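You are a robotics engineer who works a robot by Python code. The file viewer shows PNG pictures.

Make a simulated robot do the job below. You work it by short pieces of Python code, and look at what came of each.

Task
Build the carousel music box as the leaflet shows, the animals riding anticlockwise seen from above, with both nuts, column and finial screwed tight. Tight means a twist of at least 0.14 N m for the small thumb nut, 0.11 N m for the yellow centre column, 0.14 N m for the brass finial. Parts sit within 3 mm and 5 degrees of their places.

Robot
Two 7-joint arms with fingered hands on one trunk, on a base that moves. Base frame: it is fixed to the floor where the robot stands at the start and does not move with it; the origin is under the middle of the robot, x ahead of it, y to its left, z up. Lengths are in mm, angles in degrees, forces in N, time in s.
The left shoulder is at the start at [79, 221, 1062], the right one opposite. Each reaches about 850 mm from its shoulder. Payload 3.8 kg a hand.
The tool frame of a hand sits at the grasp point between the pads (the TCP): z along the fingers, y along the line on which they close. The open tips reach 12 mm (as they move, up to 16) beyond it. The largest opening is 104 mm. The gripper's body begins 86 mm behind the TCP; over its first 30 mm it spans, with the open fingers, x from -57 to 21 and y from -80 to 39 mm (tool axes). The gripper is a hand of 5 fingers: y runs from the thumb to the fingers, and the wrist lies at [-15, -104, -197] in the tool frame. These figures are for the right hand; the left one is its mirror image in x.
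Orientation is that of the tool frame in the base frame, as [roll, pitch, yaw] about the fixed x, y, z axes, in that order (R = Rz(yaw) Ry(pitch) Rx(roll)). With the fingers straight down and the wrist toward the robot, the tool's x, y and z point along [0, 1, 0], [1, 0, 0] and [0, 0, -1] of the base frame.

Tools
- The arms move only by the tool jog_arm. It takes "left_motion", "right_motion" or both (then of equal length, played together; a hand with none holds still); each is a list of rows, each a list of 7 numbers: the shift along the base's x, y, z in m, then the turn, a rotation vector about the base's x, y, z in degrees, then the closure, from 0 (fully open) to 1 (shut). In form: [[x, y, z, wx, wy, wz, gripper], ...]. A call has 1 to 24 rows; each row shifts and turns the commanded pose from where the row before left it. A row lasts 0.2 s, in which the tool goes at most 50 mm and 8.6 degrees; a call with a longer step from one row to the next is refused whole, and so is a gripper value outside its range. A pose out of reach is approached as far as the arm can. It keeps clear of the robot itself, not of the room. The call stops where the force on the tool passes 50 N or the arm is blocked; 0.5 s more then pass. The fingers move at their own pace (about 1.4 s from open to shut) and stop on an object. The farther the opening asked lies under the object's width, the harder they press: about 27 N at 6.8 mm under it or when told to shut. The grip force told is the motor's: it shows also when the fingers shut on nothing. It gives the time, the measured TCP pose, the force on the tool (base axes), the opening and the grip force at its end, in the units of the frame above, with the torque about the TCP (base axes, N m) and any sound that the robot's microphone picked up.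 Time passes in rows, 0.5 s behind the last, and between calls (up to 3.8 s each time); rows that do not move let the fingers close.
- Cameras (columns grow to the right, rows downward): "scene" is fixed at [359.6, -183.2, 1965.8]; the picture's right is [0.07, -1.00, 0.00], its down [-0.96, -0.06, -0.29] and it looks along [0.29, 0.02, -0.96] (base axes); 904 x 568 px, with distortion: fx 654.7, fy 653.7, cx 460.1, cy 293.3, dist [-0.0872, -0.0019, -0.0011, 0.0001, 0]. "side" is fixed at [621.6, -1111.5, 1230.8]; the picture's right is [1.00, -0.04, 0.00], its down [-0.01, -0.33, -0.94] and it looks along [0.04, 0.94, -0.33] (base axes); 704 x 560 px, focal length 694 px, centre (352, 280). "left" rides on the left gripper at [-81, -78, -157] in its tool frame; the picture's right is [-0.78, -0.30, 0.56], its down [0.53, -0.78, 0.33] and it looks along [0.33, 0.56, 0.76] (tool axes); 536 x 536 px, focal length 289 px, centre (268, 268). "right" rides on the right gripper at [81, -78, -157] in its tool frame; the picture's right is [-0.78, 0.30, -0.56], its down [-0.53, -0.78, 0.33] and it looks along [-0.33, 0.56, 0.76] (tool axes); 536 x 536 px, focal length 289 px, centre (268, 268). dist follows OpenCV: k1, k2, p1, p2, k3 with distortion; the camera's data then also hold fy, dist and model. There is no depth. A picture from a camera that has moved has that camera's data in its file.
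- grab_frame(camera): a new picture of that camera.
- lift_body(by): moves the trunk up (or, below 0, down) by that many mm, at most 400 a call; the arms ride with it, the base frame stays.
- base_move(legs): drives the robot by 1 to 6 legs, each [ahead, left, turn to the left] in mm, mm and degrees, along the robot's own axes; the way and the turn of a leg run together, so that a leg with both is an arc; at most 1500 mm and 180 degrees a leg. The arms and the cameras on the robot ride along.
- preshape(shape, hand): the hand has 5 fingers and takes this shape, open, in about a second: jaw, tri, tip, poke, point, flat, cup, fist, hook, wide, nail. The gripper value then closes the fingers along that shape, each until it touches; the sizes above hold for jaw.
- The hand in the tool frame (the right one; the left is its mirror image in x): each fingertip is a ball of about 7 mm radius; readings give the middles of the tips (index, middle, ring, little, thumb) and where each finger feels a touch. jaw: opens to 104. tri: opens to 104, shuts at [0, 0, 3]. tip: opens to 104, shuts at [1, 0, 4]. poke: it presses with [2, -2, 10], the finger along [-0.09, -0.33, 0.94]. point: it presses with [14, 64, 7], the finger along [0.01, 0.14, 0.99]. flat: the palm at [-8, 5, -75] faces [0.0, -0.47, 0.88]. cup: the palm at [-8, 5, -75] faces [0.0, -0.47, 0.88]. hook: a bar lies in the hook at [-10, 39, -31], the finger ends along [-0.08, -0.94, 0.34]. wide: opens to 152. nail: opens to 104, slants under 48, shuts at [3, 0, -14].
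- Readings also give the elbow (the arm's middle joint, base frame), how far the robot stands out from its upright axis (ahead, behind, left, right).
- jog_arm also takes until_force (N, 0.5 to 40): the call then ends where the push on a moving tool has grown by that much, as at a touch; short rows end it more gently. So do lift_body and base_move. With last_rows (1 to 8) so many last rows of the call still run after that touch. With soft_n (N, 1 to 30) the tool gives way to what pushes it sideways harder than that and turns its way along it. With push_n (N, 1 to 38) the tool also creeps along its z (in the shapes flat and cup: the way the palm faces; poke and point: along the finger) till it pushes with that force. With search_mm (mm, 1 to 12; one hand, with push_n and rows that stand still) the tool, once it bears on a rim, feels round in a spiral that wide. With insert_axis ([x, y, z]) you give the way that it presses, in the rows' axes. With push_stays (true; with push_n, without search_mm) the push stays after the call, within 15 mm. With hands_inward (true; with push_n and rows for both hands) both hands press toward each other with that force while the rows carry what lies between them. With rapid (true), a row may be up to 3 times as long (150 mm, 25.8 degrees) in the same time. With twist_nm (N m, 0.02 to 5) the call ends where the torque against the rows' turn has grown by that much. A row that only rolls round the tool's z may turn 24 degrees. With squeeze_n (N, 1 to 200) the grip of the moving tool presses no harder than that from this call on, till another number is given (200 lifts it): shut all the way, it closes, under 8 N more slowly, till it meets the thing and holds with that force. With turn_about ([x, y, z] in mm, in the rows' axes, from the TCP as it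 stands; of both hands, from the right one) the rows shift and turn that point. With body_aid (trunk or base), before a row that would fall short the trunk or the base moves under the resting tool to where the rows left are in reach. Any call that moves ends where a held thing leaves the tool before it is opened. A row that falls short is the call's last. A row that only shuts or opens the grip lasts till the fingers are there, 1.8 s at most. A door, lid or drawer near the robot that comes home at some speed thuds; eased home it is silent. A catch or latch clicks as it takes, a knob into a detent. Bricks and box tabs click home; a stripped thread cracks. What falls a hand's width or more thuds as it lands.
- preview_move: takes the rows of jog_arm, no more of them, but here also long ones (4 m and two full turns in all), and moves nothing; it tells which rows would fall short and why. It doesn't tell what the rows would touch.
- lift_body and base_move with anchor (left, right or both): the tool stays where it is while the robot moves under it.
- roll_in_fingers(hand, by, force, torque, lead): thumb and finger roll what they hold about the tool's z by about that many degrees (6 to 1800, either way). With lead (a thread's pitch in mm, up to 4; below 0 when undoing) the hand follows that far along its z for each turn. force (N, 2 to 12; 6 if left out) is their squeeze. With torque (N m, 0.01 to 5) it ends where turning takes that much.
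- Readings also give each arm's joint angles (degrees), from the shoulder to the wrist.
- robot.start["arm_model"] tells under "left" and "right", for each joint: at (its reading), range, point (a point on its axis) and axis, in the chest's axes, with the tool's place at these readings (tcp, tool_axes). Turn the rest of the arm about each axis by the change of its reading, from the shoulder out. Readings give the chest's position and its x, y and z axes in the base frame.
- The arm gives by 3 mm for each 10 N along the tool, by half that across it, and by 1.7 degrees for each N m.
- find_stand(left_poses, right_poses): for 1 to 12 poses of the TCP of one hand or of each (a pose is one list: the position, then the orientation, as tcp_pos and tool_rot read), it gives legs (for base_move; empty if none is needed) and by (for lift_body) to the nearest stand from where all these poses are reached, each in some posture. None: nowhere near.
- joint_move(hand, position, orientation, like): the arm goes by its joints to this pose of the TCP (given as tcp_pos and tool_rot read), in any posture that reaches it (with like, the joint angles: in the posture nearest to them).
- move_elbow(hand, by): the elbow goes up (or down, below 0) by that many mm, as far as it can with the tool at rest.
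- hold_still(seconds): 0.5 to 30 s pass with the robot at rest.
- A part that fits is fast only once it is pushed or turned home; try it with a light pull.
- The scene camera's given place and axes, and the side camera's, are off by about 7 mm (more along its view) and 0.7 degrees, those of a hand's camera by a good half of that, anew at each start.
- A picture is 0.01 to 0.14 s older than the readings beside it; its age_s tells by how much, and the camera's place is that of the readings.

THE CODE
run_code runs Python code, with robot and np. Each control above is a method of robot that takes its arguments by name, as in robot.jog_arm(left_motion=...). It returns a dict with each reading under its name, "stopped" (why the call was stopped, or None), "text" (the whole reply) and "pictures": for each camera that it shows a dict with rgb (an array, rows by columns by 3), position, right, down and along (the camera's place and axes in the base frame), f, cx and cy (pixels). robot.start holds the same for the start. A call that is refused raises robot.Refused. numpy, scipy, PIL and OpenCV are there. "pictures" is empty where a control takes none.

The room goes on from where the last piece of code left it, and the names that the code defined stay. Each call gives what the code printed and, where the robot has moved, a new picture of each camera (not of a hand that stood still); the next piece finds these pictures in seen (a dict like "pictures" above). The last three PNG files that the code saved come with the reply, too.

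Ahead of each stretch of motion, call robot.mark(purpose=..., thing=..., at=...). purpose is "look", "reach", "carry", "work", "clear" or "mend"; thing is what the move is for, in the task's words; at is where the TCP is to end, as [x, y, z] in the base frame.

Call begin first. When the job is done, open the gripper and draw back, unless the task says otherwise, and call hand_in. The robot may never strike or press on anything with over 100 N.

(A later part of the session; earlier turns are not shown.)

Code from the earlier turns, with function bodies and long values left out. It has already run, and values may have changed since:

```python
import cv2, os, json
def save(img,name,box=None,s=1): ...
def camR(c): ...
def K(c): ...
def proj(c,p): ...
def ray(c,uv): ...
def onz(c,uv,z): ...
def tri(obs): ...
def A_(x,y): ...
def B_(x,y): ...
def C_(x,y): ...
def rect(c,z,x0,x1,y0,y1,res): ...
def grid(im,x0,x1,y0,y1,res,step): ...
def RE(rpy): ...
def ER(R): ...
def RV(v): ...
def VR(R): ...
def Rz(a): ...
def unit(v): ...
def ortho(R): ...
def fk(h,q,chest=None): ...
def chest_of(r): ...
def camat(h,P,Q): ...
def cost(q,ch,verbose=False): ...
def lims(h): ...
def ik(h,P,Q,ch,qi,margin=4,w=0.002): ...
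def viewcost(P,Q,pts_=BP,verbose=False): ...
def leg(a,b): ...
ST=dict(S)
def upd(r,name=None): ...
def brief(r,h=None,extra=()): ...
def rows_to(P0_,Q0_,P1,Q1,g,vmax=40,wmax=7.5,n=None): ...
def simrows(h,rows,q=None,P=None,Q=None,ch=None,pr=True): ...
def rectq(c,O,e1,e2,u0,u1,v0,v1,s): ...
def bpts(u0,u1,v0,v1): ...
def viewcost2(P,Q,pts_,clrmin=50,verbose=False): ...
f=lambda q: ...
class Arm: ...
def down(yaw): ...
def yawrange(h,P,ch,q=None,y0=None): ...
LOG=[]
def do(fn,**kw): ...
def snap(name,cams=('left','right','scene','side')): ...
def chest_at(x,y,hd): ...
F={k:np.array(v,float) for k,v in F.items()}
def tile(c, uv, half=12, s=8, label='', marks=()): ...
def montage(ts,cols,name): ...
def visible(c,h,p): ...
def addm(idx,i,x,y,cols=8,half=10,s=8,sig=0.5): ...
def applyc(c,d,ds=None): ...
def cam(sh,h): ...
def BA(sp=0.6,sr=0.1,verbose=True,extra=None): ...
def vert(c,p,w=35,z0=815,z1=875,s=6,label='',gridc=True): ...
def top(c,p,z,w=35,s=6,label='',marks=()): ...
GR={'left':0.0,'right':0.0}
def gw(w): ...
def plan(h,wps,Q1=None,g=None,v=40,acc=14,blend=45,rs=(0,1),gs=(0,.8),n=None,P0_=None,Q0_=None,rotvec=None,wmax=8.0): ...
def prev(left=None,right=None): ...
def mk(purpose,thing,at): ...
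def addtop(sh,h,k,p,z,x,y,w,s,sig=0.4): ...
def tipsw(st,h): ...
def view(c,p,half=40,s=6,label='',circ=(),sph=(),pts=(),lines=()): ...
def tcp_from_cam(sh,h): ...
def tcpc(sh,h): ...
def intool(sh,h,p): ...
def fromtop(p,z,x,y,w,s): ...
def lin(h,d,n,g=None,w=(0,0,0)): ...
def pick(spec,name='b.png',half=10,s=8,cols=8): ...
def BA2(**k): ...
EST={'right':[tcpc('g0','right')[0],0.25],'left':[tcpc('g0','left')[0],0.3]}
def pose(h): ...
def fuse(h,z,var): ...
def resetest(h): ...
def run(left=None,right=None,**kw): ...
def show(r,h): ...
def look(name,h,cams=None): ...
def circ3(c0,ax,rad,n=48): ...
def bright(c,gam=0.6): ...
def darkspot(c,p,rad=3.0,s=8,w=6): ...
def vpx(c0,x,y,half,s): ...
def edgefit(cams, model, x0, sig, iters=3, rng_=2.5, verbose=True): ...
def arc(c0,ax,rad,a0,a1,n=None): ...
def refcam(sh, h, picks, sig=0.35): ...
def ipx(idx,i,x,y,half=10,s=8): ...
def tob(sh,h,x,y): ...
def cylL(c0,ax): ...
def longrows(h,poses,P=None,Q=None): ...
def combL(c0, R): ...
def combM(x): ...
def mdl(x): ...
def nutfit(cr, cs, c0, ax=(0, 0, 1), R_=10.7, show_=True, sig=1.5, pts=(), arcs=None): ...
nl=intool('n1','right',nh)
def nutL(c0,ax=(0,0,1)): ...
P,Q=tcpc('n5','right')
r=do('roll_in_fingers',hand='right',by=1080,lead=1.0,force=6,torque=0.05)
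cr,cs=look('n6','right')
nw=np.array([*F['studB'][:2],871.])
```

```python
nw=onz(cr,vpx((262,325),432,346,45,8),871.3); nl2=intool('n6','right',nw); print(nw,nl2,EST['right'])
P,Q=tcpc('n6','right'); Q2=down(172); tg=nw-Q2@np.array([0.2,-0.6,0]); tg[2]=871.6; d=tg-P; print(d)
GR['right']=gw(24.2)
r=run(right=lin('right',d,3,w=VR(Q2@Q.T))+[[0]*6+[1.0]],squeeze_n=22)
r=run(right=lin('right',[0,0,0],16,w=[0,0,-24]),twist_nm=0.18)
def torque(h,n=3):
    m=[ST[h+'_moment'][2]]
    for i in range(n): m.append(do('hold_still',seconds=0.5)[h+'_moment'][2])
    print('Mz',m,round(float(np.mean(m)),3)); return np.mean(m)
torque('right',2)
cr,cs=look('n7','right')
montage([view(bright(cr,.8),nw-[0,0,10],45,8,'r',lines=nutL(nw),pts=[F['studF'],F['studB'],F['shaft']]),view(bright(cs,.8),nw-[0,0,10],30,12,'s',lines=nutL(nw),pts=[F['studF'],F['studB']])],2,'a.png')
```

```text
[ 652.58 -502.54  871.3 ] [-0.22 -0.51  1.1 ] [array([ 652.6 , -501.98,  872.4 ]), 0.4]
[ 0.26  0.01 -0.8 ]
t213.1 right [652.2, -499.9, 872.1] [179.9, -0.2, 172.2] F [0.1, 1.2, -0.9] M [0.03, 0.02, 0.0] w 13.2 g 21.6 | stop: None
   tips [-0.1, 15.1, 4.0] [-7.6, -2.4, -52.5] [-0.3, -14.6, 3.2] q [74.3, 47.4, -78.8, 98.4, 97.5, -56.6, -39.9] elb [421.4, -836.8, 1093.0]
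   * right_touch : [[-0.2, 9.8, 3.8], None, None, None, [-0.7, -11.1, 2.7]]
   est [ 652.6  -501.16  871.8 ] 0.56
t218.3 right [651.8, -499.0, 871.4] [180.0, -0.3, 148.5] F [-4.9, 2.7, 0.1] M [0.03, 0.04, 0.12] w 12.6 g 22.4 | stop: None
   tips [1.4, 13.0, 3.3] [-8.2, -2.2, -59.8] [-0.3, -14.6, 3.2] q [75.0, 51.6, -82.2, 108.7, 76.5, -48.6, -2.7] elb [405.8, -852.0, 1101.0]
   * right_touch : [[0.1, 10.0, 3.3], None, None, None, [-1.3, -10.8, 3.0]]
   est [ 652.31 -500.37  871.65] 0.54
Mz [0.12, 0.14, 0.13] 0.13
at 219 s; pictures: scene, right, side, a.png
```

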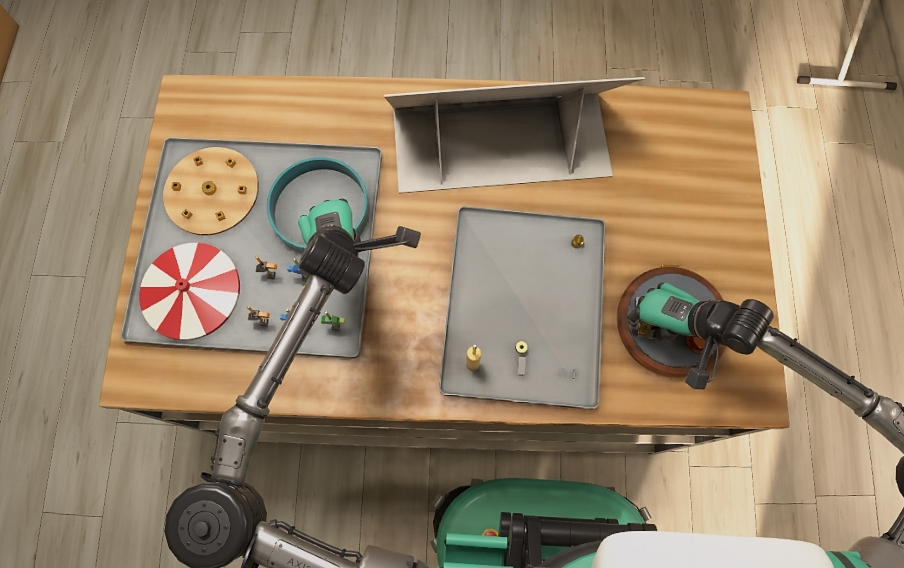

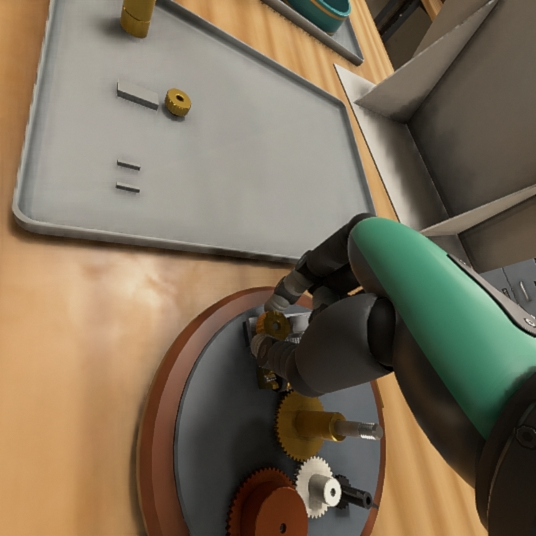

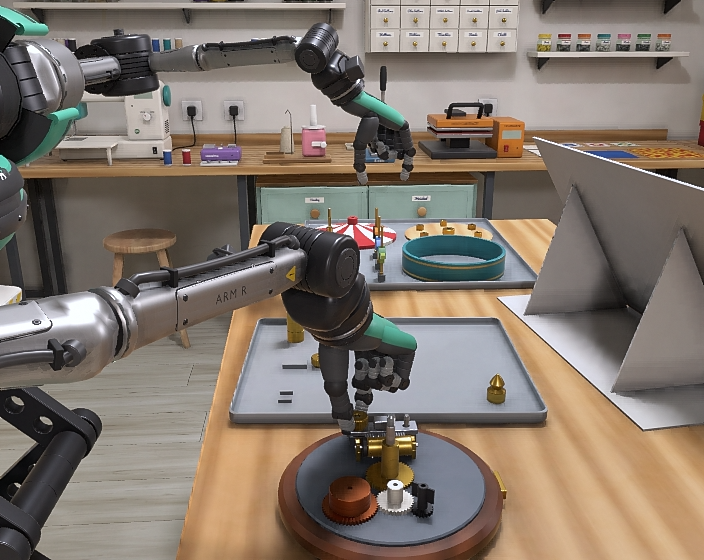

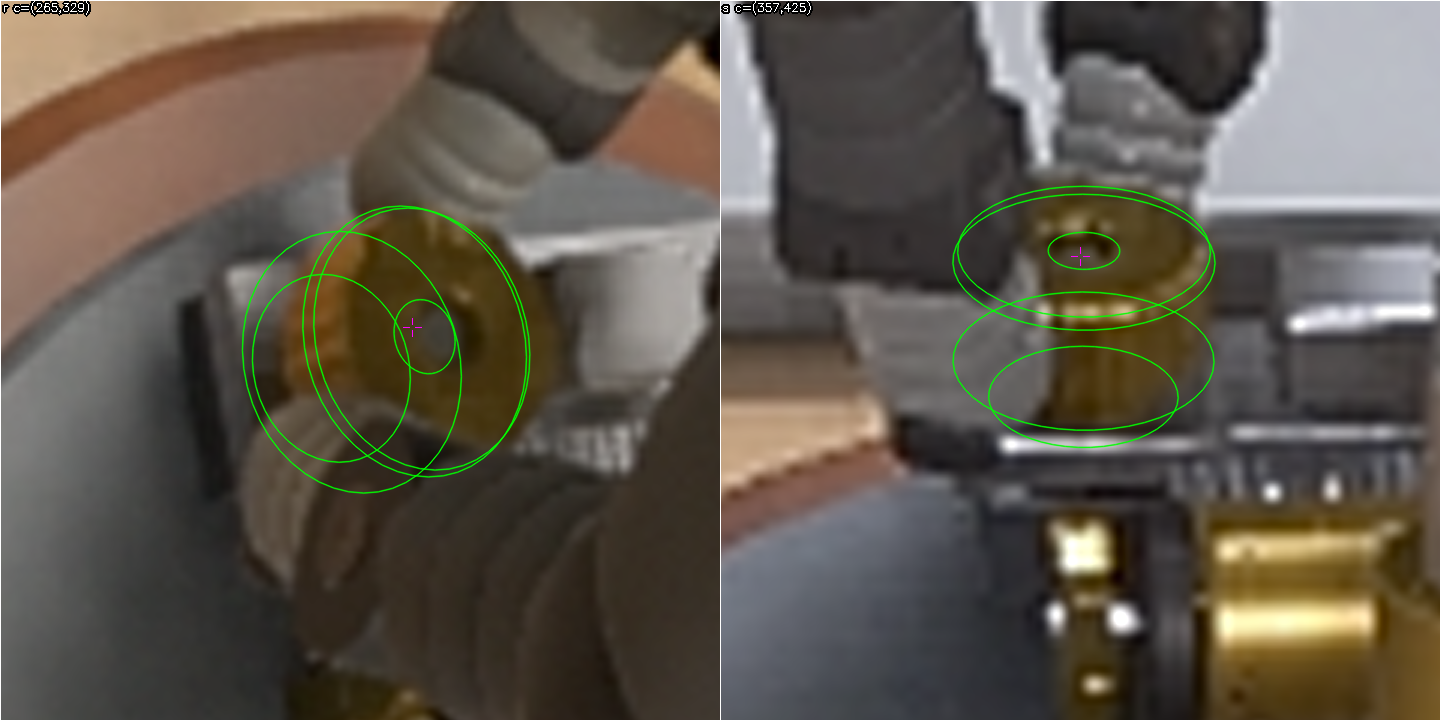

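```python
nw=onz(cr,vpx((265,329),447,338,45,8),871.2); P,Q=tcpc('n7','right'); print(nw,intool('n7','right',nw),P)
Q2=down(170); tg=nw-Q2@np.array([0.2,-0.3,0]); tg[2]=P[2]; d=tg-P; d[:2]*=1.1; print(d)
r=run(right=[[0]*6+[gw(25)]]+lin('right',d,3,gw(25),w=VR(Q2@Q.T)))
cr,cs=look('n8','right')
nw=np.array([*F['studB'][:2],871.2])
montage([top(bright(cr,.8),nw,871.2,20,12,'r',[(nw,10.6),(tcpc('n8','right')[0],1)]),view(bright(cs,.8),nw-[0,0,10],20,12,'s',lines=nutL(nw),pts=[F['studF'],F['studB']])],2,'a.png')
```

```text
[ 654.87 -502.82  871.2 ] [-3.99 -0.85  0.44] [ 651.91 -500.02  871.68]
[ 3.53 -2.79  0.  ]
t222.0 right [657.4, -502.1, 872.7] [179.9, 0.3, 169.6] F [-2.4, 0.2, -0.2] M [-0.04, 0.03, -0.08] w 26.2 g 0.0 | stop: None
   tips [-0.7, 20.3, 4.1] [-8.9, -3.6, -47.6] [2.3, -20.4, 2.4] q [74.4, 47.8, -79.0, 98.9, 95.6, -55.2, -37.0] elb [419.7, -842.8, 1094.6]
   * right_touch : [None, None, None, None, [-3.2, -22.1, 10.5]]
   est [ 656.06 -502.59  872.  ] 0.5
at 222 s; pictures: scene, right, side, a.png
```

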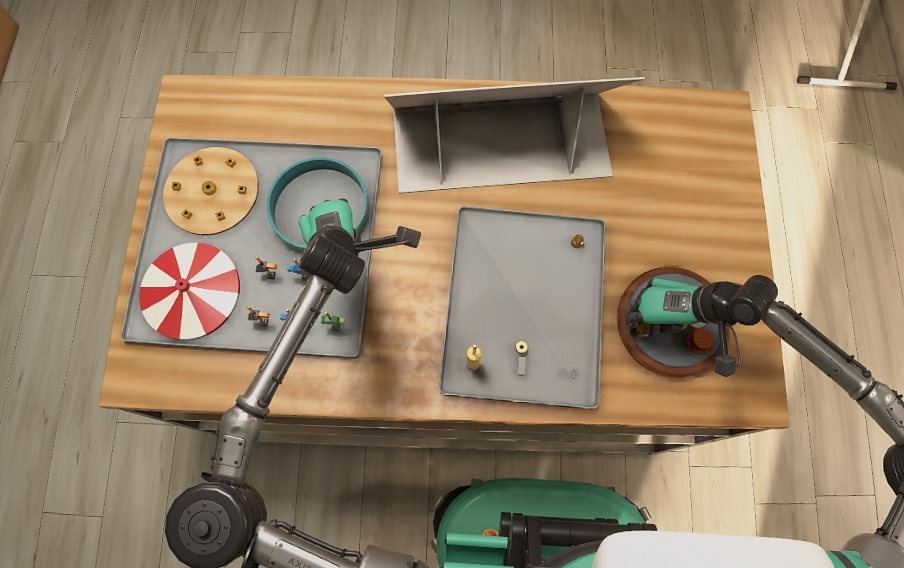

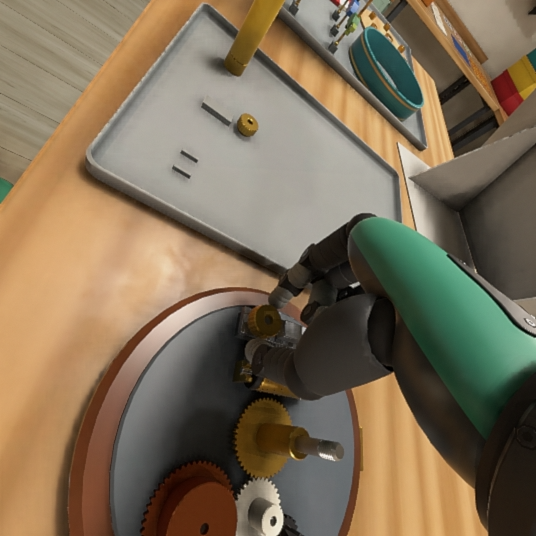

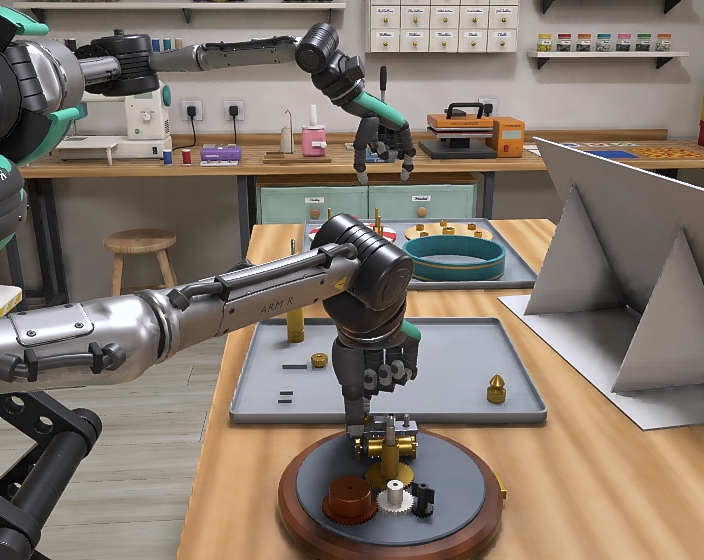

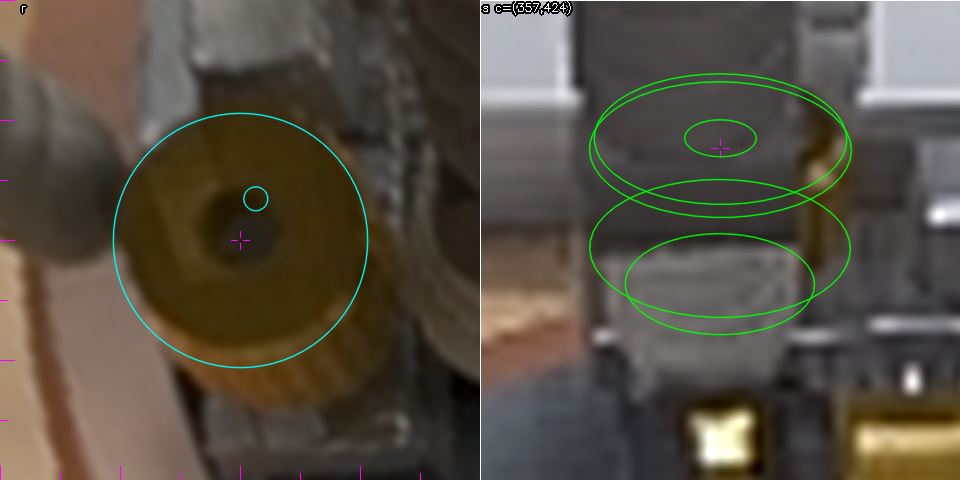

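```python
r=run(right=lin('right',[-2.7,1.3,0],2)+[[0]*6+[1.0]],squeeze_n=22)
m0=ST['right_moment'][2]
r=run(right=lin('right',[0,0,0],14,w=[0,0,-21]),twist_nm=0.19)
torque('right',2)
cr,cs=look('n9','right')
montage([top(bright(cr,.8),nw,871.2,20,12,'r',[(nw,10.6),(tcpc('n9','right')[0],1)]),view(bright(cs,.8),nw-[0,0,10],20,12,'s',lines=nutL(nw),pts=[F['studF'],F['studB']])],2,'a.png')
```

```text
t223.9 right [655.7, -502.1, 870.8] [180.0, 0.4, 169.4] F [2.8, -1.4, 1.0] M [0.07, 0.03, -0.09] w 14.9 g 22.3 | stop: None
   tips [1.7, 15.3, 4.5] [-9.0, -3.7, -53.1] [-0.5, -13.9, 2.9] q [74.2, 48.2, -79.0, 99.7, 95.1, -54.9, -36.3] elb [416.6, -841.8, 1095.8]
   * right_touch : [[2.0, 11.6, 4.7], None, None, None, [-0.7, -9.9, 3.5]]
   est [ 653.65 -501.7   871.91] 0.41
t227.8 right [656.4, -503.7, 872.3] [-179.8, 0.5, 148.6] F [2.9, -1.7, -0.4] M [0.04, -0.02, 0.08] w 14.3 g 22.0 | stop: None
   tips [1.9, 14.6, 3.0] [-8.9, -2.0, -58.9] [-0.7, -13.5, 3.3] q [75.8, 51.8, -82.5, 108.5, 76.4, -48.7, -3.2] elb [403.0, -854.8, 1103.2]
   * right_touch : [[1.4, 10.9, 4.3], None, None, None, [0.7, -9.8, 2.5]]
   est [ 654.4  -502.25  872.01] 0.47
Mz [0.08, 0.1, 0.11] 0.097
at 229 s; pictures: scene, right, side, a.png
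```

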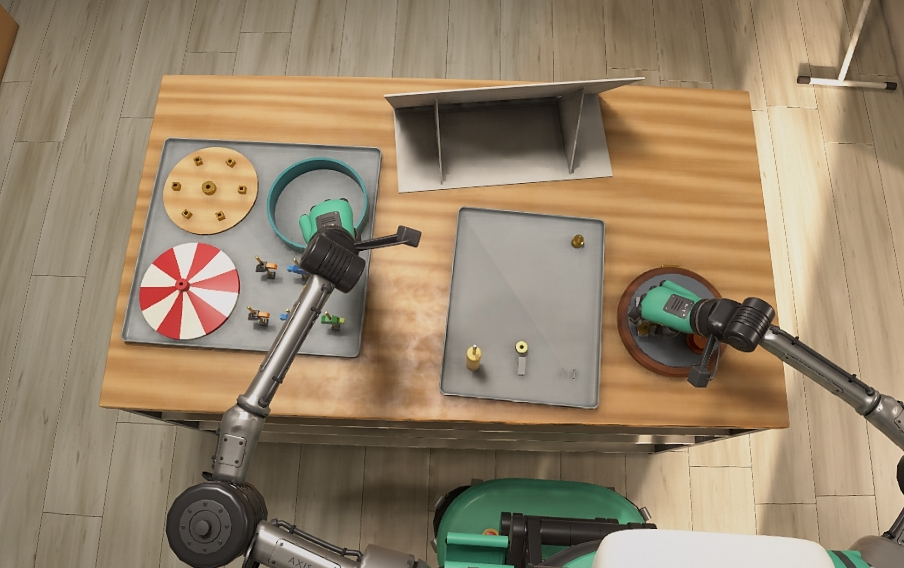

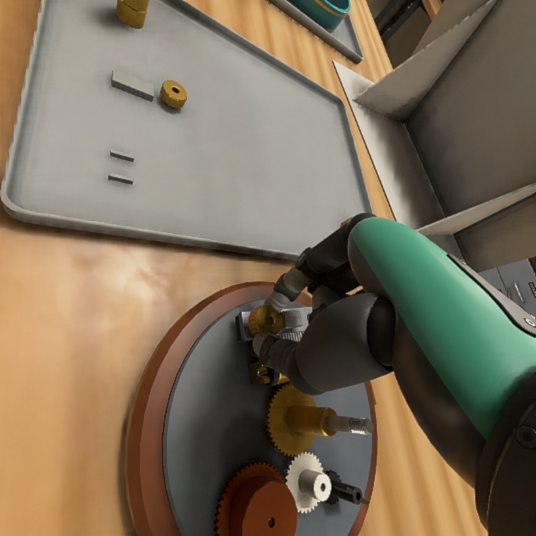

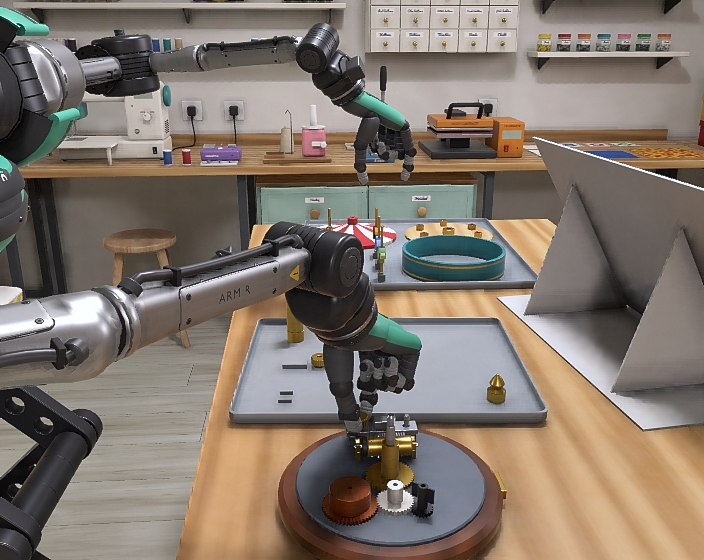

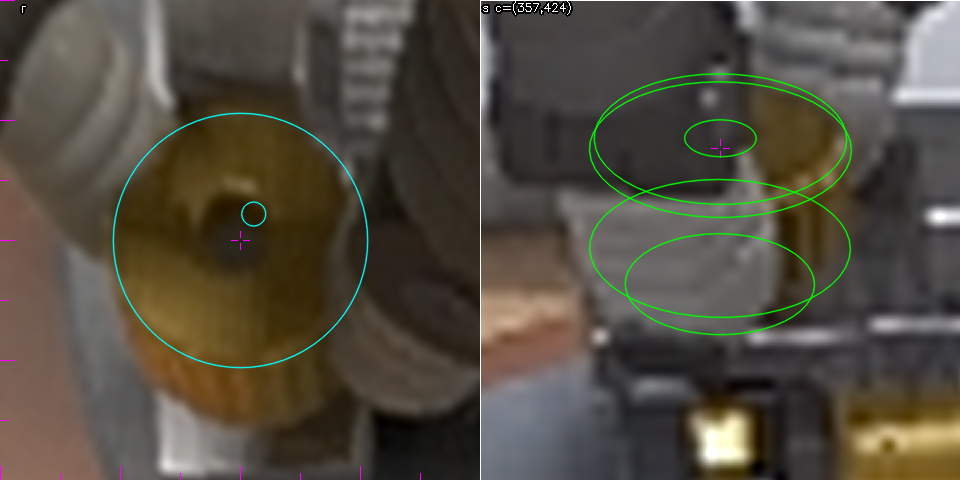

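```python
r=run(right=lin('right',[-1.0,0.6,0],10,w=[0,0,-15]),twist_nm=0.11)
torque('right',3)
```

```text
t231.8 right [655.9, -503.1, 871.5] [179.7, 0.6, 138.5] F [3.3, -3.4, 0.4] M [0.04, -0.02, 0.3] w 14.3 g 21.9 | stop: stopped in row 8 (right hand): the torque grew by the amount asked; the commanded pose is now the measured one
   tips [2.8, 14.8, 3.8] [-8.9, -2.0, -58.9] [-0.3, -13.7, 2.7] q [74.7, 52.5, -82.3, 112.3, 64.8, -49.7, 14.1] elb [404.4, -857.6, 1099.3]
   * right_touch : [[1.2, 11.8, 4.5], None, None, None, [1.8, -9.5, 3.0]]
   est [ 655.9 -503.1  871.5] 0.89
Mz [0.3, 0.29, 0.23, 0.23] 0.263
at 233 s; pictures: scene, right, side
```

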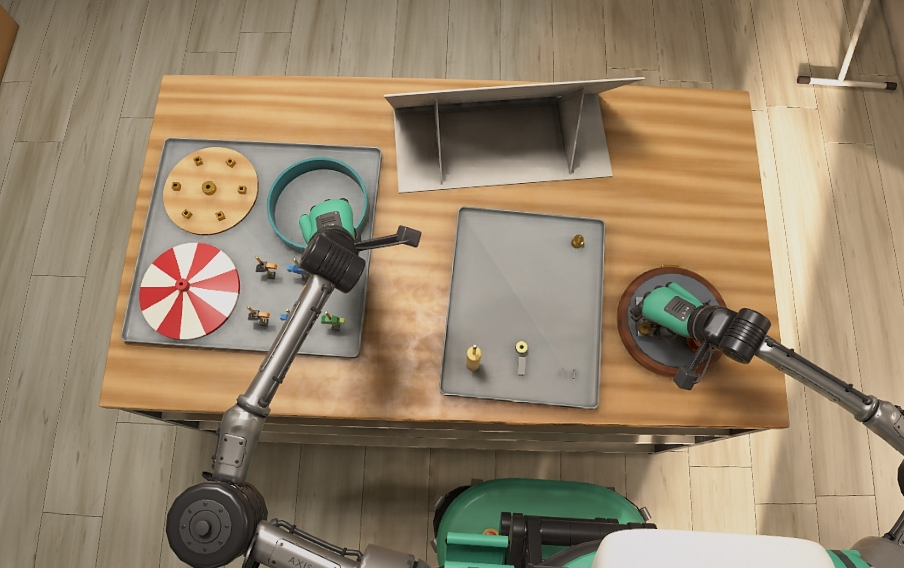

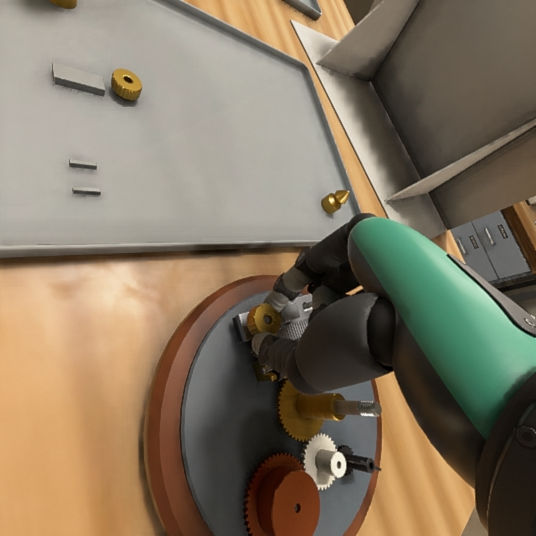

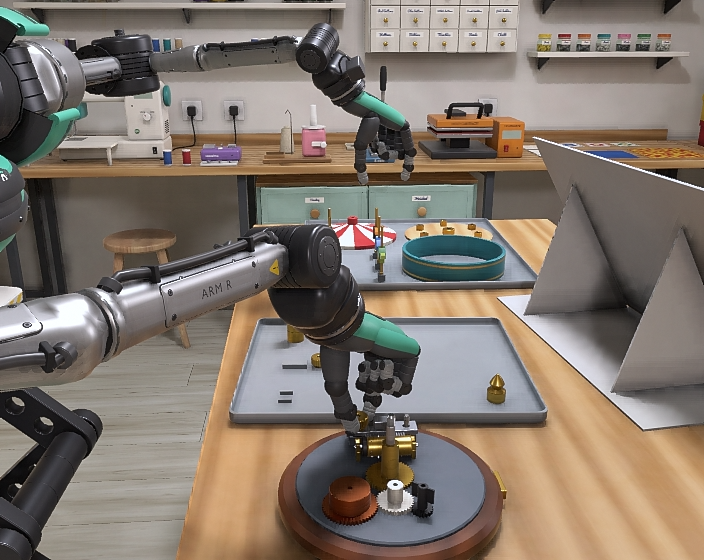

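```python
P,Q=pose('right'); mk('clear','thumb nut',P+[0,0,50]); r=run(right=[[0]*6+[gw(25)]])
tg=np.array([*F['nut1'][:2],866.]); mk('reach','second thumb nut',[*tg[:2],837])
rw=plan('right',[P+[0,0,62],tg+[0,0,55],tg],down(160),gw(32),v=36,acc=12,blend=30,rs=(.2,.9),gs=(.2,.7))
if prev(right=rw): r=run(right=rw)
cr,cs=look('o0','right'); tw=tipsw(ST,'right')
nh=darkspot(cr,F['nut1'],3.0); print(nh,F['nut1'])
montage([top(cr,F['nut1'],837.1,30,8,'nut1',[(nh,10.6)]),view(cs,F['nut1']+[0,0,15],40,6,'s',circ=[(F['nut1'],10.6)],sph=[(t,7) for t in tw]),view(cs,F['studB']-[0,0,6],30,8,'s',circ=[(F['studB']+[0,0,1],10.6)],pts=[F['studF'],F['shaft']])],3,'a.png')
```

```text
t235.1 right [655.1, -503.7, 871.4] [179.8, 0.7, 138.6] F [-1.0, 1.2, 1.1] M [-0.04, 0.02, 0.0] w 26.5 g 0.1 | stop: None
   tips [1.1, 20.2, 3.9] [-9.4, -4.3, -52.3] [0.1, -20.2, 3.5] q [74.6, 52.5, -82.3, 112.3, 64.8, -49.6, 14.1] elb [404.4, -857.6, 1099.3]
   * right_mean force : [0.74, 0.19, -0.58]
   * right_touch : [[-3.8, 17.1, 4.4], None, None, None, None]
   est [ 655.9 -503.1  871.5] 0.89
every row is in reach
t237.9 right [610.7, -289.5, 864.6] [-180.0, 0.0, 159.8] F [-0.1, -0.3, -0.5] M [0.01, 0.01, 0.01] w 31.2 g 0.1 | stop: None
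   tips [-0.1, 22.5, 3.7] [-9.2, -4.5, -46.7] [0.5, -24.0, 2.6] q [76.4, 18.0, -85.9, 95.4, 65.5, -52.8, 8.6] elb [485.9, -704.6, 1073.8]
   est [ 611.32 -289.71  865.02] 0.75
[ 613.34 -291.51  837.17] [ 612.74 -290.19  837.17]
at 238 s; pictures: scene, right, side, a.png
```

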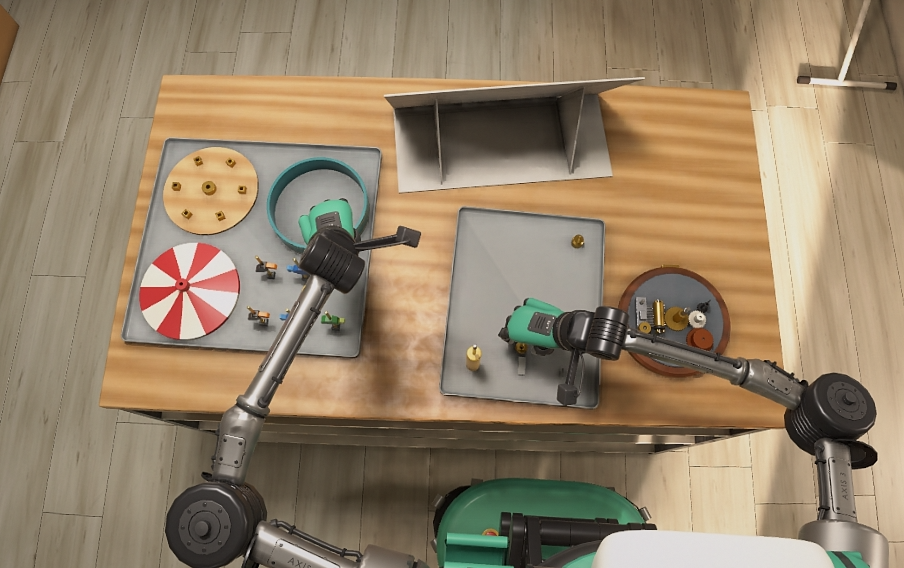

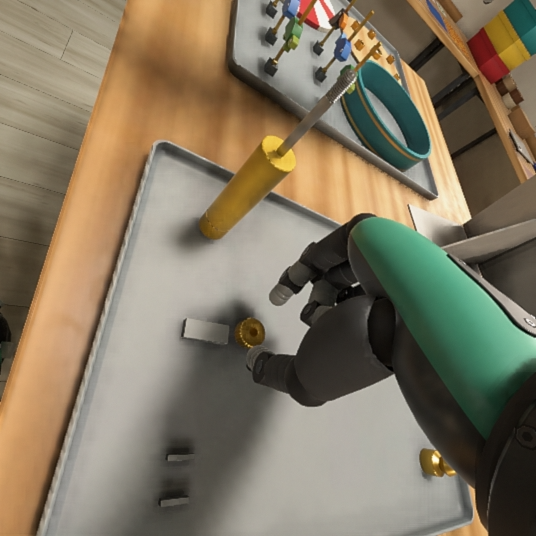

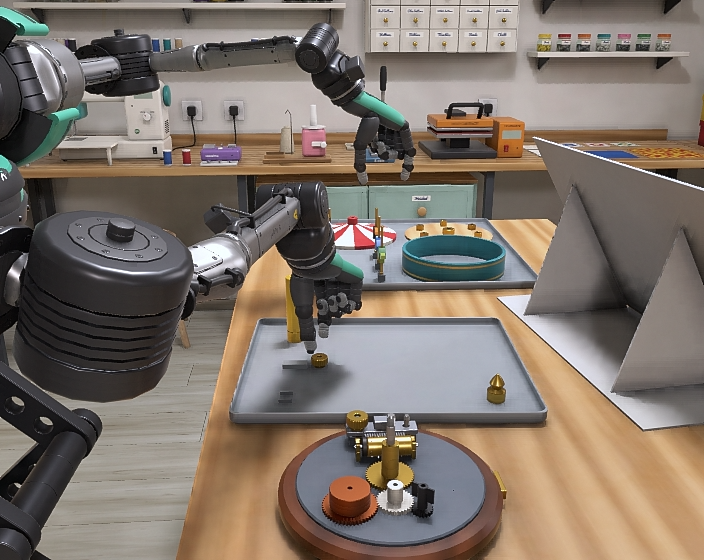

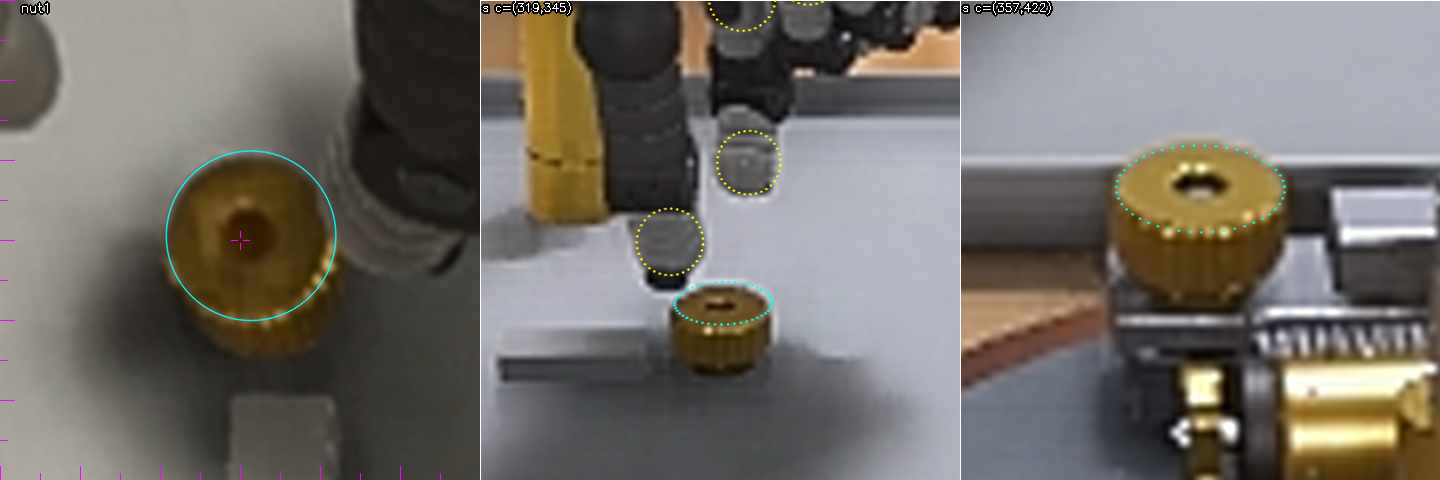

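```python
import inspect
print({k:v for k,v in ST.items() if k not in('pictures','arm_model','text')})
c,cs=look('o1','right')
N2=np.array([613.1,-291.0,837.1])
montage([view(c,N2,50,5,'nut2',circ=[(N2,7)],pts=[N2]),cv2.resize(top(c,N2,837.1,25,10,'top',[(N2,7)]),(500,500))],2,'a.png')
print(pose('right')[0],GR)
```

```text
{'stopped': None, 'time': 237.9, 'left_tcp_pos': [719.4, 1.6, 1018.3], 'left_tool_rot': [179.6, 0.0, 110.2], 'left_ft_force': [0.2, 0.0, -0.9], 'left_moment': [0.03, -0.01, -0.01], 'left_width': 60.1, 'left_grasp_force': 0.0, 'left_shape': 'tip', 'left_fingertips': [[0.0, 37.4, 4.1], [9.1, -4.5, -47.2], [25.4, -7.4, -54.6], [37.2, -8.4, -61.7], [0.1, -36.4, 3.1]], 'left_joint angles': [110.0, 78.8, -98.0, 101.8, 66.8, -67.7, 47.7], 'left_elbow': [302.6, 82.3, 1189.8], 'right_tcp_pos': [610.7, -289.5, 864.6], 'right_tool_rot': [-180.0, 0.0, 159.8], 'right_ft_force': [-0.1, -0.3, -0.5], 'right_moment': [0.01, 0.01, 0.01], 'right_width': 31.2, 'right_grasp_force': 0.1, 'right_shape': 'tip', 'right_fingertips': [[-0.1, 22.5, 3.7], [-9.2, -4.5, -46.7], [-25.1, -6.9, -55.5], [-35.6, -8.8, -61.6], [0.5, -24.0, 2.6]], 'right_joint angles': [76.4, 18.0, -85.9, 95.4, 65.5, -52.8, 8.6], 'right_elbow': [485.9, -704.6, 1073.8], 'trunk travel left (down, up)': [-248.0, 208.0], 'robot x, y, heading': [174.5, -420.4, -0.3], 'stands out': [600.0, 353.0, 565.0, 346.0], 'chest position': [176.3, -421.1, 1176.7], 'chest axes': [[0.9934, -0.0031, -0.1144], [0.0031, 1.0, -0.0002], [0.1144, -0.0002, 0.9934]], "left joints allow a turn about the tool's z of": [120.0, -130.0], 'the left hand was carried 22.0 mm aside': '', 'left_touch': [[0.0, 27.7, 3.7], None, None, None, [0.1, -32.6, 1.2]], 'stopped in row 18 (left hand)': "the force on the tool changed by as much as was asked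; the commanded pose now lies on the row's line, as far along as the tool got", 'left_mean force': [-0.09, -0.09, 0.01], 'right_mean force': [0.74, 0.19, -0.58], "right joints allow a turn about the tool's z of": [140.0, -100.0], 'right_touch': [[-3.8, 17.1, 4.4], None, None, None, None], 'stopped in row 11 (right hand)': "the force on the tool changed by as much as was asked; the commanded pose now lies on the row's line, as far along as the tool got", 'stopped in row 8 (right hand)': 'the torque grew by the amount asked; the commanded pose is now the measured one', 'stopped in row 5 (right hand)': "the force on the tool changed by as much as was asked; the commanded pose now lies on the row's line, as far along as the tool got", 'fingers rolled': 338.0, 'strokes': 9}
[ 610.63 -289.94  865.23] {'left': 0.42307692307692313, 'right': 0.6923076923076923}
at 238 s; pictures: a.png
```

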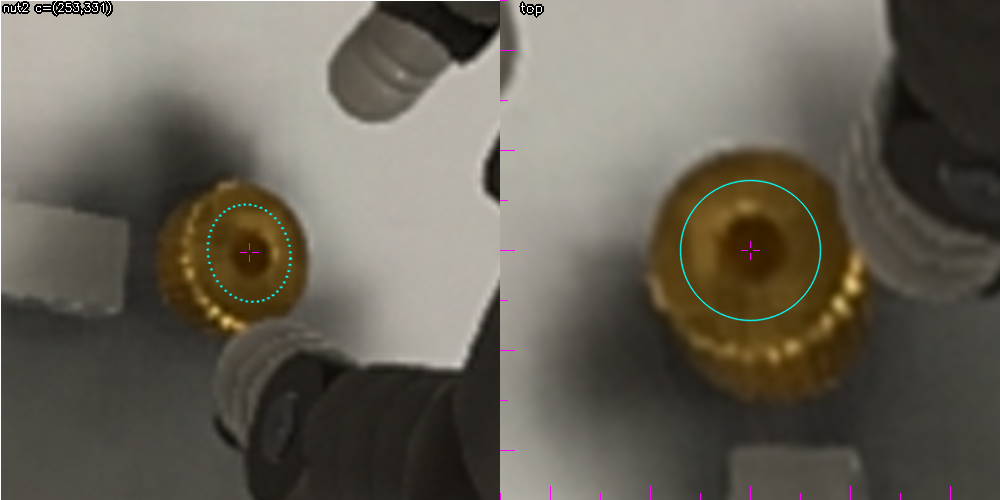

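```python
for fn,kw,r in LOG[-16:]:
    k={a:(b if not a.endswith('motion') else (len(b),np.round(np.array(b)[:,:6].sum(0)*[1000,1000,1000,1,1,1],1).tolist(),round(b[-1][6],2))) for a,b in kw.items()}
    print(fn,k,r['time'],r['right_tcp_pos'],r['right_tool_rot'],r['right_width'],r['stopped'])
P,Q=pose('right')
N2=np.array([613.3,-291.1,837.1])
G=np.array([N2[0],N2[1],836.5])-Q@np.array([0.2,-0.7,0])
mk('reach','second thumb nut',G)
r=run(right=plan('right',[[G[0],G[1],852],G],v=12,acc=6,blend=8),until_force=4)
r=run(right=[[0,0,0,0,0,0,1.0]],squeeze_n=9)
c,cs=look('o2','right')
montage([view(c,N2,50,5,'nut2',circ=[(N2,10)],pts=[N2]),cv2.resize(top(c,N2,837.1,25,10,'top',[(N2,10)]),(500,500))],2,'a.png')
```

```text
roll_in_fingers {'hand': 'right', 'by': 1080, 'lead': 1.0, 'force': 6, 'torque': 0.05} 210.8 [653.5, -502.1, 872.3] [180.0, 0.2, 153.8] 24.2 the twist at the wrist rose to the torque asked for
jog_arm {'right_motion': (4, [0.3, 0.0, -0.8, -0.0, 0.2, 18.3], 1.0), 'squeeze_n': 22} 213.1 [652.2, -499.9, 872.1] [179.9, -0.2, 172.2] 13.2 None
jog_arm {'right_motion': (16, [0.0, 0.0, 0.0, 0.0, 0.0, -24.0], 1.0), 'twist_nm': 0.18} 218.3 [651.8, -499.0, 871.4] [180.0, -0.3, 148.5] 12.6 None
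hold_still {'seconds': 0.5} 218.8 [651.8, -499.1, 871.4] [179.9, -0.4, 148.5] 12.6 None
hold_still {'seconds': 0.5} 219.3 [651.9, -499.1, 871.4] [179.9, -0.4, 148.5] 12.6 None
jog_arm {'right_motion': (4, [3.5, -2.8, 0.0, -0.3, -0.4, 21.4], 0.76)} 222.0 [657.4, -502.1, 872.7] [179.9, 0.3, 169.6] 26.2 None
jog_arm {'right_motion': (3, [-2.7, 1.3, 0.0, 0.0, 0.0, 0.0], 1.0), 'squeeze_n': 22} 223.9 [655.7, -502.1, 870.8] [180.0, 0.4, 169.4] 14.9 None
jog_arm {'right_motion': (14, [0.0, 0.0, 0.0, 0.0, 0.0, -21.0], 1.0), 'twist_nm': 0.19} 227.8 [656.4, -503.7, 872.3] [-179.8, 0.5, 148.6] 14.3 None
hold_still {'seconds': 0.5} 228.3 [656.3, -504.0, 872.2] [-179.8, 0.5, 148.7] 14.8 None
hold_still {'seconds': 0.5} 228.8 [656.4, -504.0, 872.1] [-179.8, 0.5, 148.7] 14.8 None
jog_arm {'right_motion': (10, [-1.0, 0.6, 0.0, 0.0, 0.0, -15.0], 1.0), 'twist_nm': 0.11} 231.8 [655.9, -503.1, 871.5] [179.7, 0.6, 138.5] 14.3 stopped in row 8 (right hand): the torque grew by the amount asked; the commanded pose is now the measured one
hold_still {'seconds': 0.5} 232.3 [655.9, -503.3, 871.5] [179.7, 0.6, 138.5] 14.3 None
hold_still {'seconds': 0.5} 232.8 [655.9, -503.3, 871.5] [179.8, 0.7, 138.6] 14.3 None
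hold_still {'seconds': 0.5} 233.3 [655.9, -503.3, 871.5] [179.8, 0.7, 138.6] 14.3 None
jog_arm {'right_motion': (1, [0.0, 0.0, 0.0, 0.0, 0.0, 0.0], 0.76)} 235.1 [655.1, -503.7, 871.4] [179.8, 0.7, 138.6] 26.5 None
jog_arm {'right_motion': (11, [-43.2, 212.9, -5.5, 0.2, 0.7, 21.4], 0.69)} 237.9 [610.7, -289.5, 864.6] [-180.0, 0.0, 159.8] 31.2 None
t239.6 right [615.8, -291.3, 837.9] [179.9, 0.0, 159.8] F [-0.1, 0.3, -0.3] M [0.01, 0.04, 0.0] w 31.2 g 0.0 | stop: None
   tips [-0.1, 22.5, 3.7] [-9.2, -4.5, -46.7] [0.5, -24.0, 2.6] q [73.9, 17.7, -87.1, 92.9, 64.1, -50.2, 6.8] elb [480.7, -705.6, 1060.3]
   est [ 614.4  -290.77  836.95] 0.51
t241.1 right [615.8, -291.3, 837.8] [179.9, 0.0, 159.8] F [1.1, 1.1, 0.2] M [0.02, 0.01, -0.01] w 15.3 g 8.8 | stop: None
   tips [1.0, 13.2, 4.3] [-8.4, -4.4, -52.5] [0.6, -16.8, 2.9] q [73.9, 17.7, -87.1, 92.9, 64.1, -50.2, 6.8] elb [480.7, -705.6, 1060.3]
   * right_mean force : [0.16, 0.02, 0.13]
   * right_touch : [[2.0, 9.1, 4.0], None, None, None, [1.0, -11.5, 3.3]]
   est [ 614.4  -290.77  836.95] 0.51
at 241 s; pictures: scene, right, side, a.png
```

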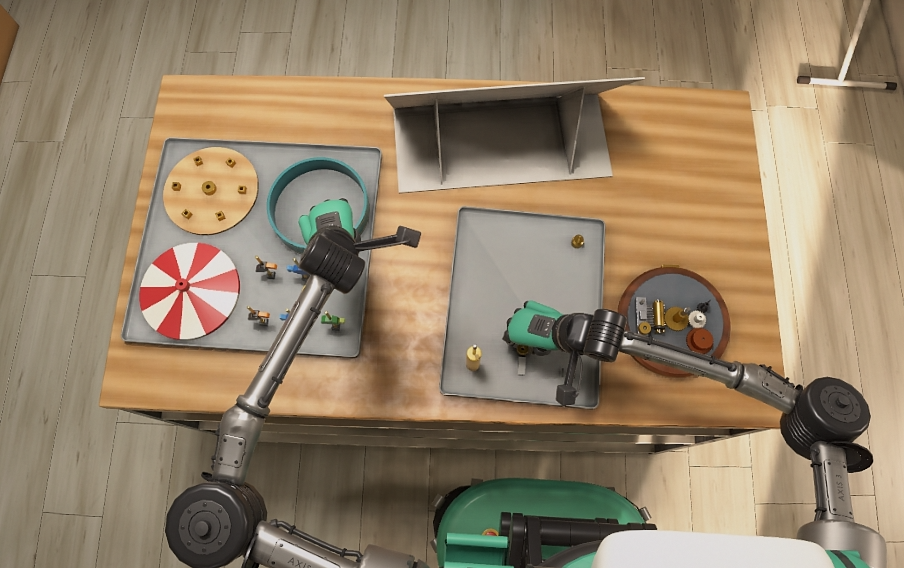

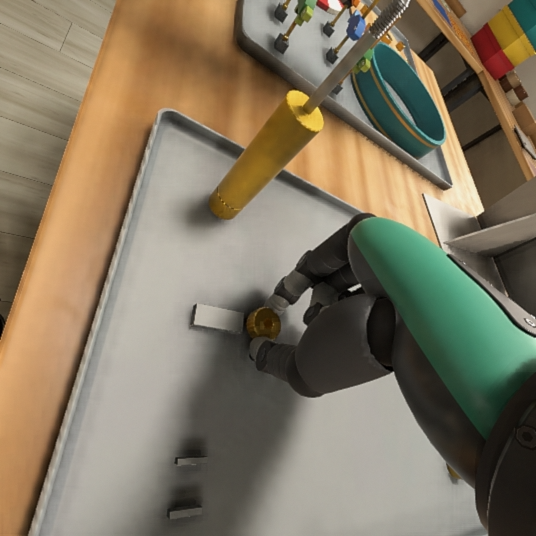

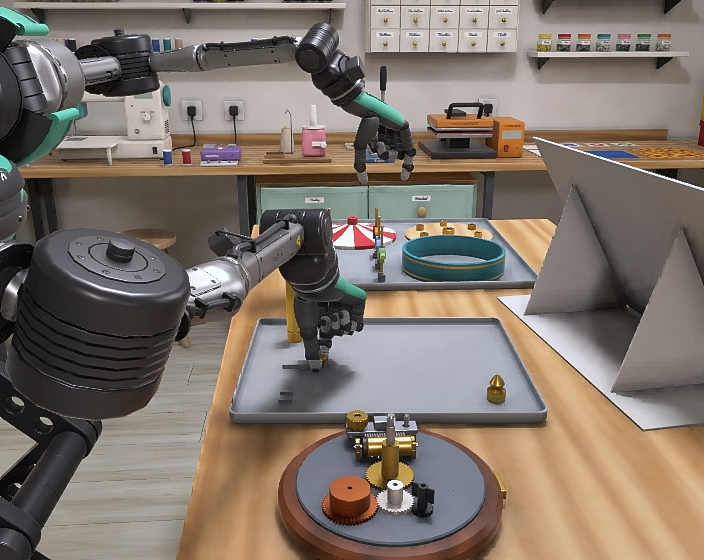

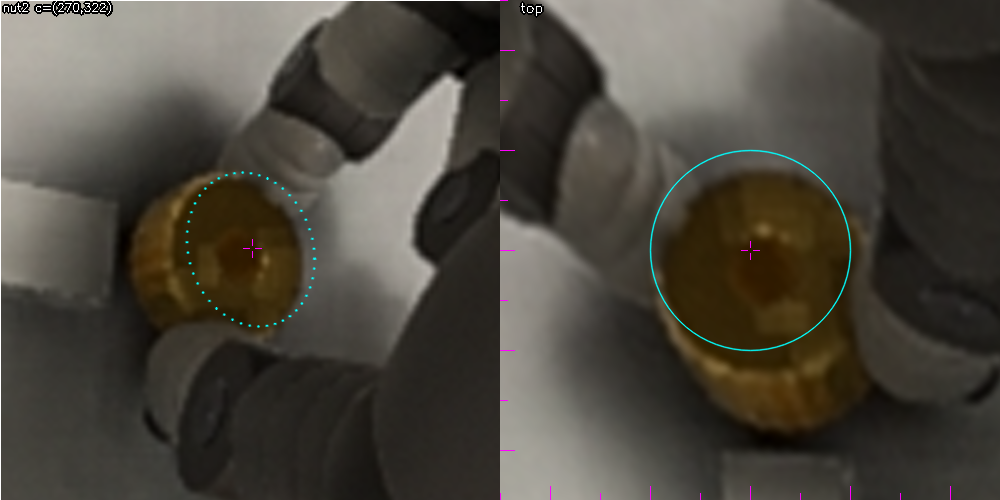

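```python
fuse('right',ST['right_tcp_pos'],0.8)
P,Q=pose('right'); Q1=down(210)
S=F['studF'].copy()
nt=np.array([1.2,-1.2,0])
H=np.array([S[0],S[1],896])-Q1@nt
mk('carry','second thumb nut to the front stud',[H[0],H[1],876])
rows=plan('right',[[P[0],P[1],905],[H[0],H[1],912],H],Q1,v=36,acc=12,blend=35,rs=(0.1,0.9))
print(len(rows)); prev(right=rows)
r=run(right=rows)
c,cs=look('o3','right')
P,Q=tcpc('o3','right')
Nt=P+Q@np.array([1.2,-1.2,0.5])
montage([view(c,Nt,50,5,'nut2',circ=[(Nt,10),(S,2.5),(F['studB']+[0,0,1],10)],pts=[Nt,S]),view(cs,S+[0,0,12],25,10,'side',circ=[(Nt,10),(S,2.5)],pts=[Nt,S])],2,'a.png')
```

```text
11
every row is in reach
t243.9 right [702.9, -496.1, 893.5] [-179.8, -0.3, -149.9] F [0.1, -0.2, -0.5] M [-0.03, -0.04, -0.01] w 15.4 g 9.4 | stop: None
   tips [1.0, 13.2, 4.3] [-8.5, -1.2, -58.7] [0.9, -17.0, 2.8] q [78.8, 24.9, -72.3, 62.0, 107.8, -88.5, -86.0] elb [482.8, -740.5, 1096.6]
   * right_touch : [[1.8, 8.9, 3.7], None, None, None, [0.8, -12.3, 1.8]]
   est [ 702.9  -496.71  894.22] 0.75
at 244 s; pictures: scene, right, side, a.png
```

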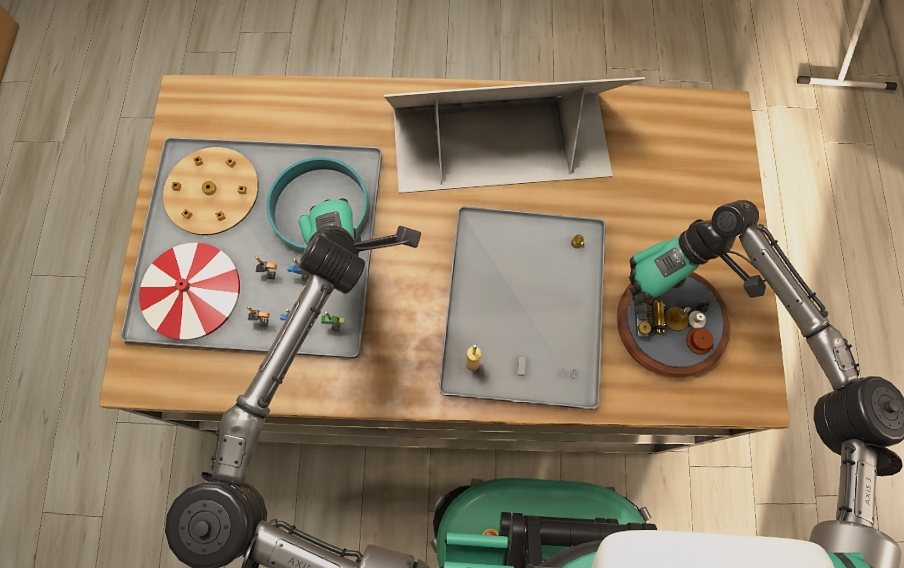

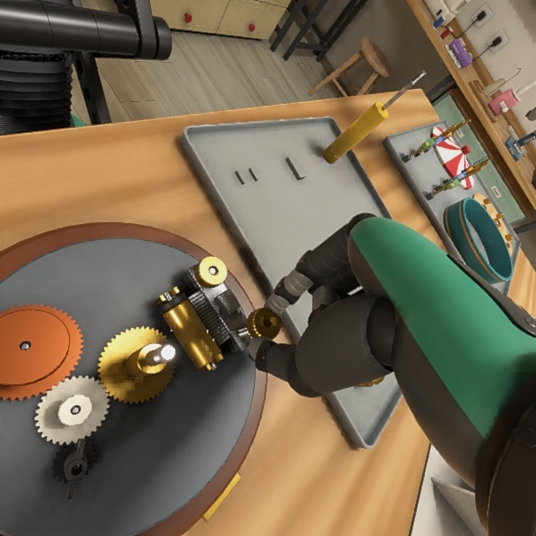

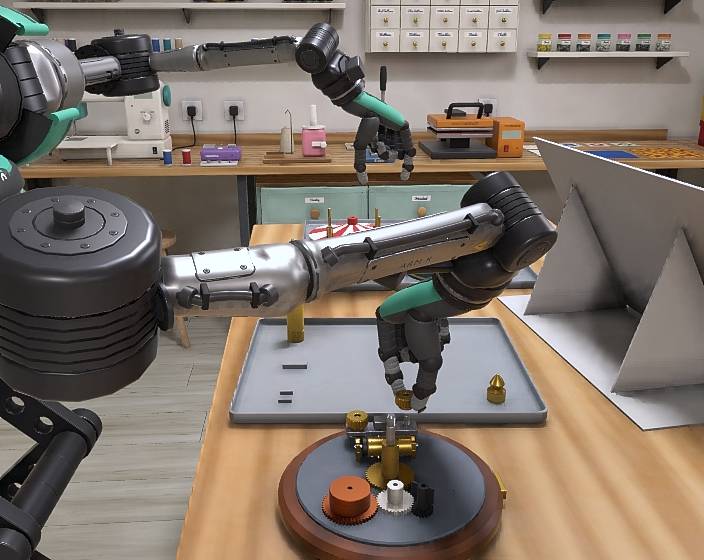

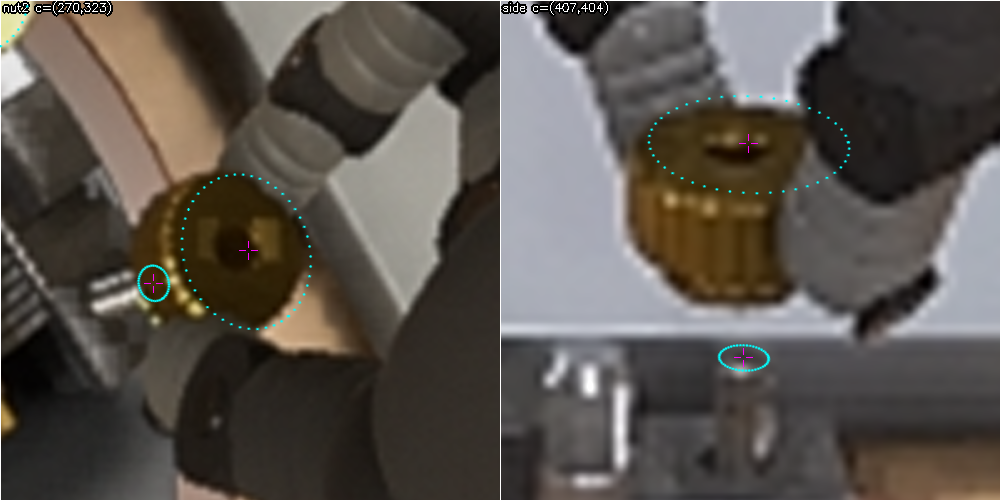

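```python
idx=pick([('o3','right',['shaft','barT','whiteT','govT','studB','studF','coltop']),('o3','side',['shaft','barT','whiteT','govT','studB','studF','fin'])],half=10,s=10,cols=7)
```

```text
at 244 s; pictures: b.png
```

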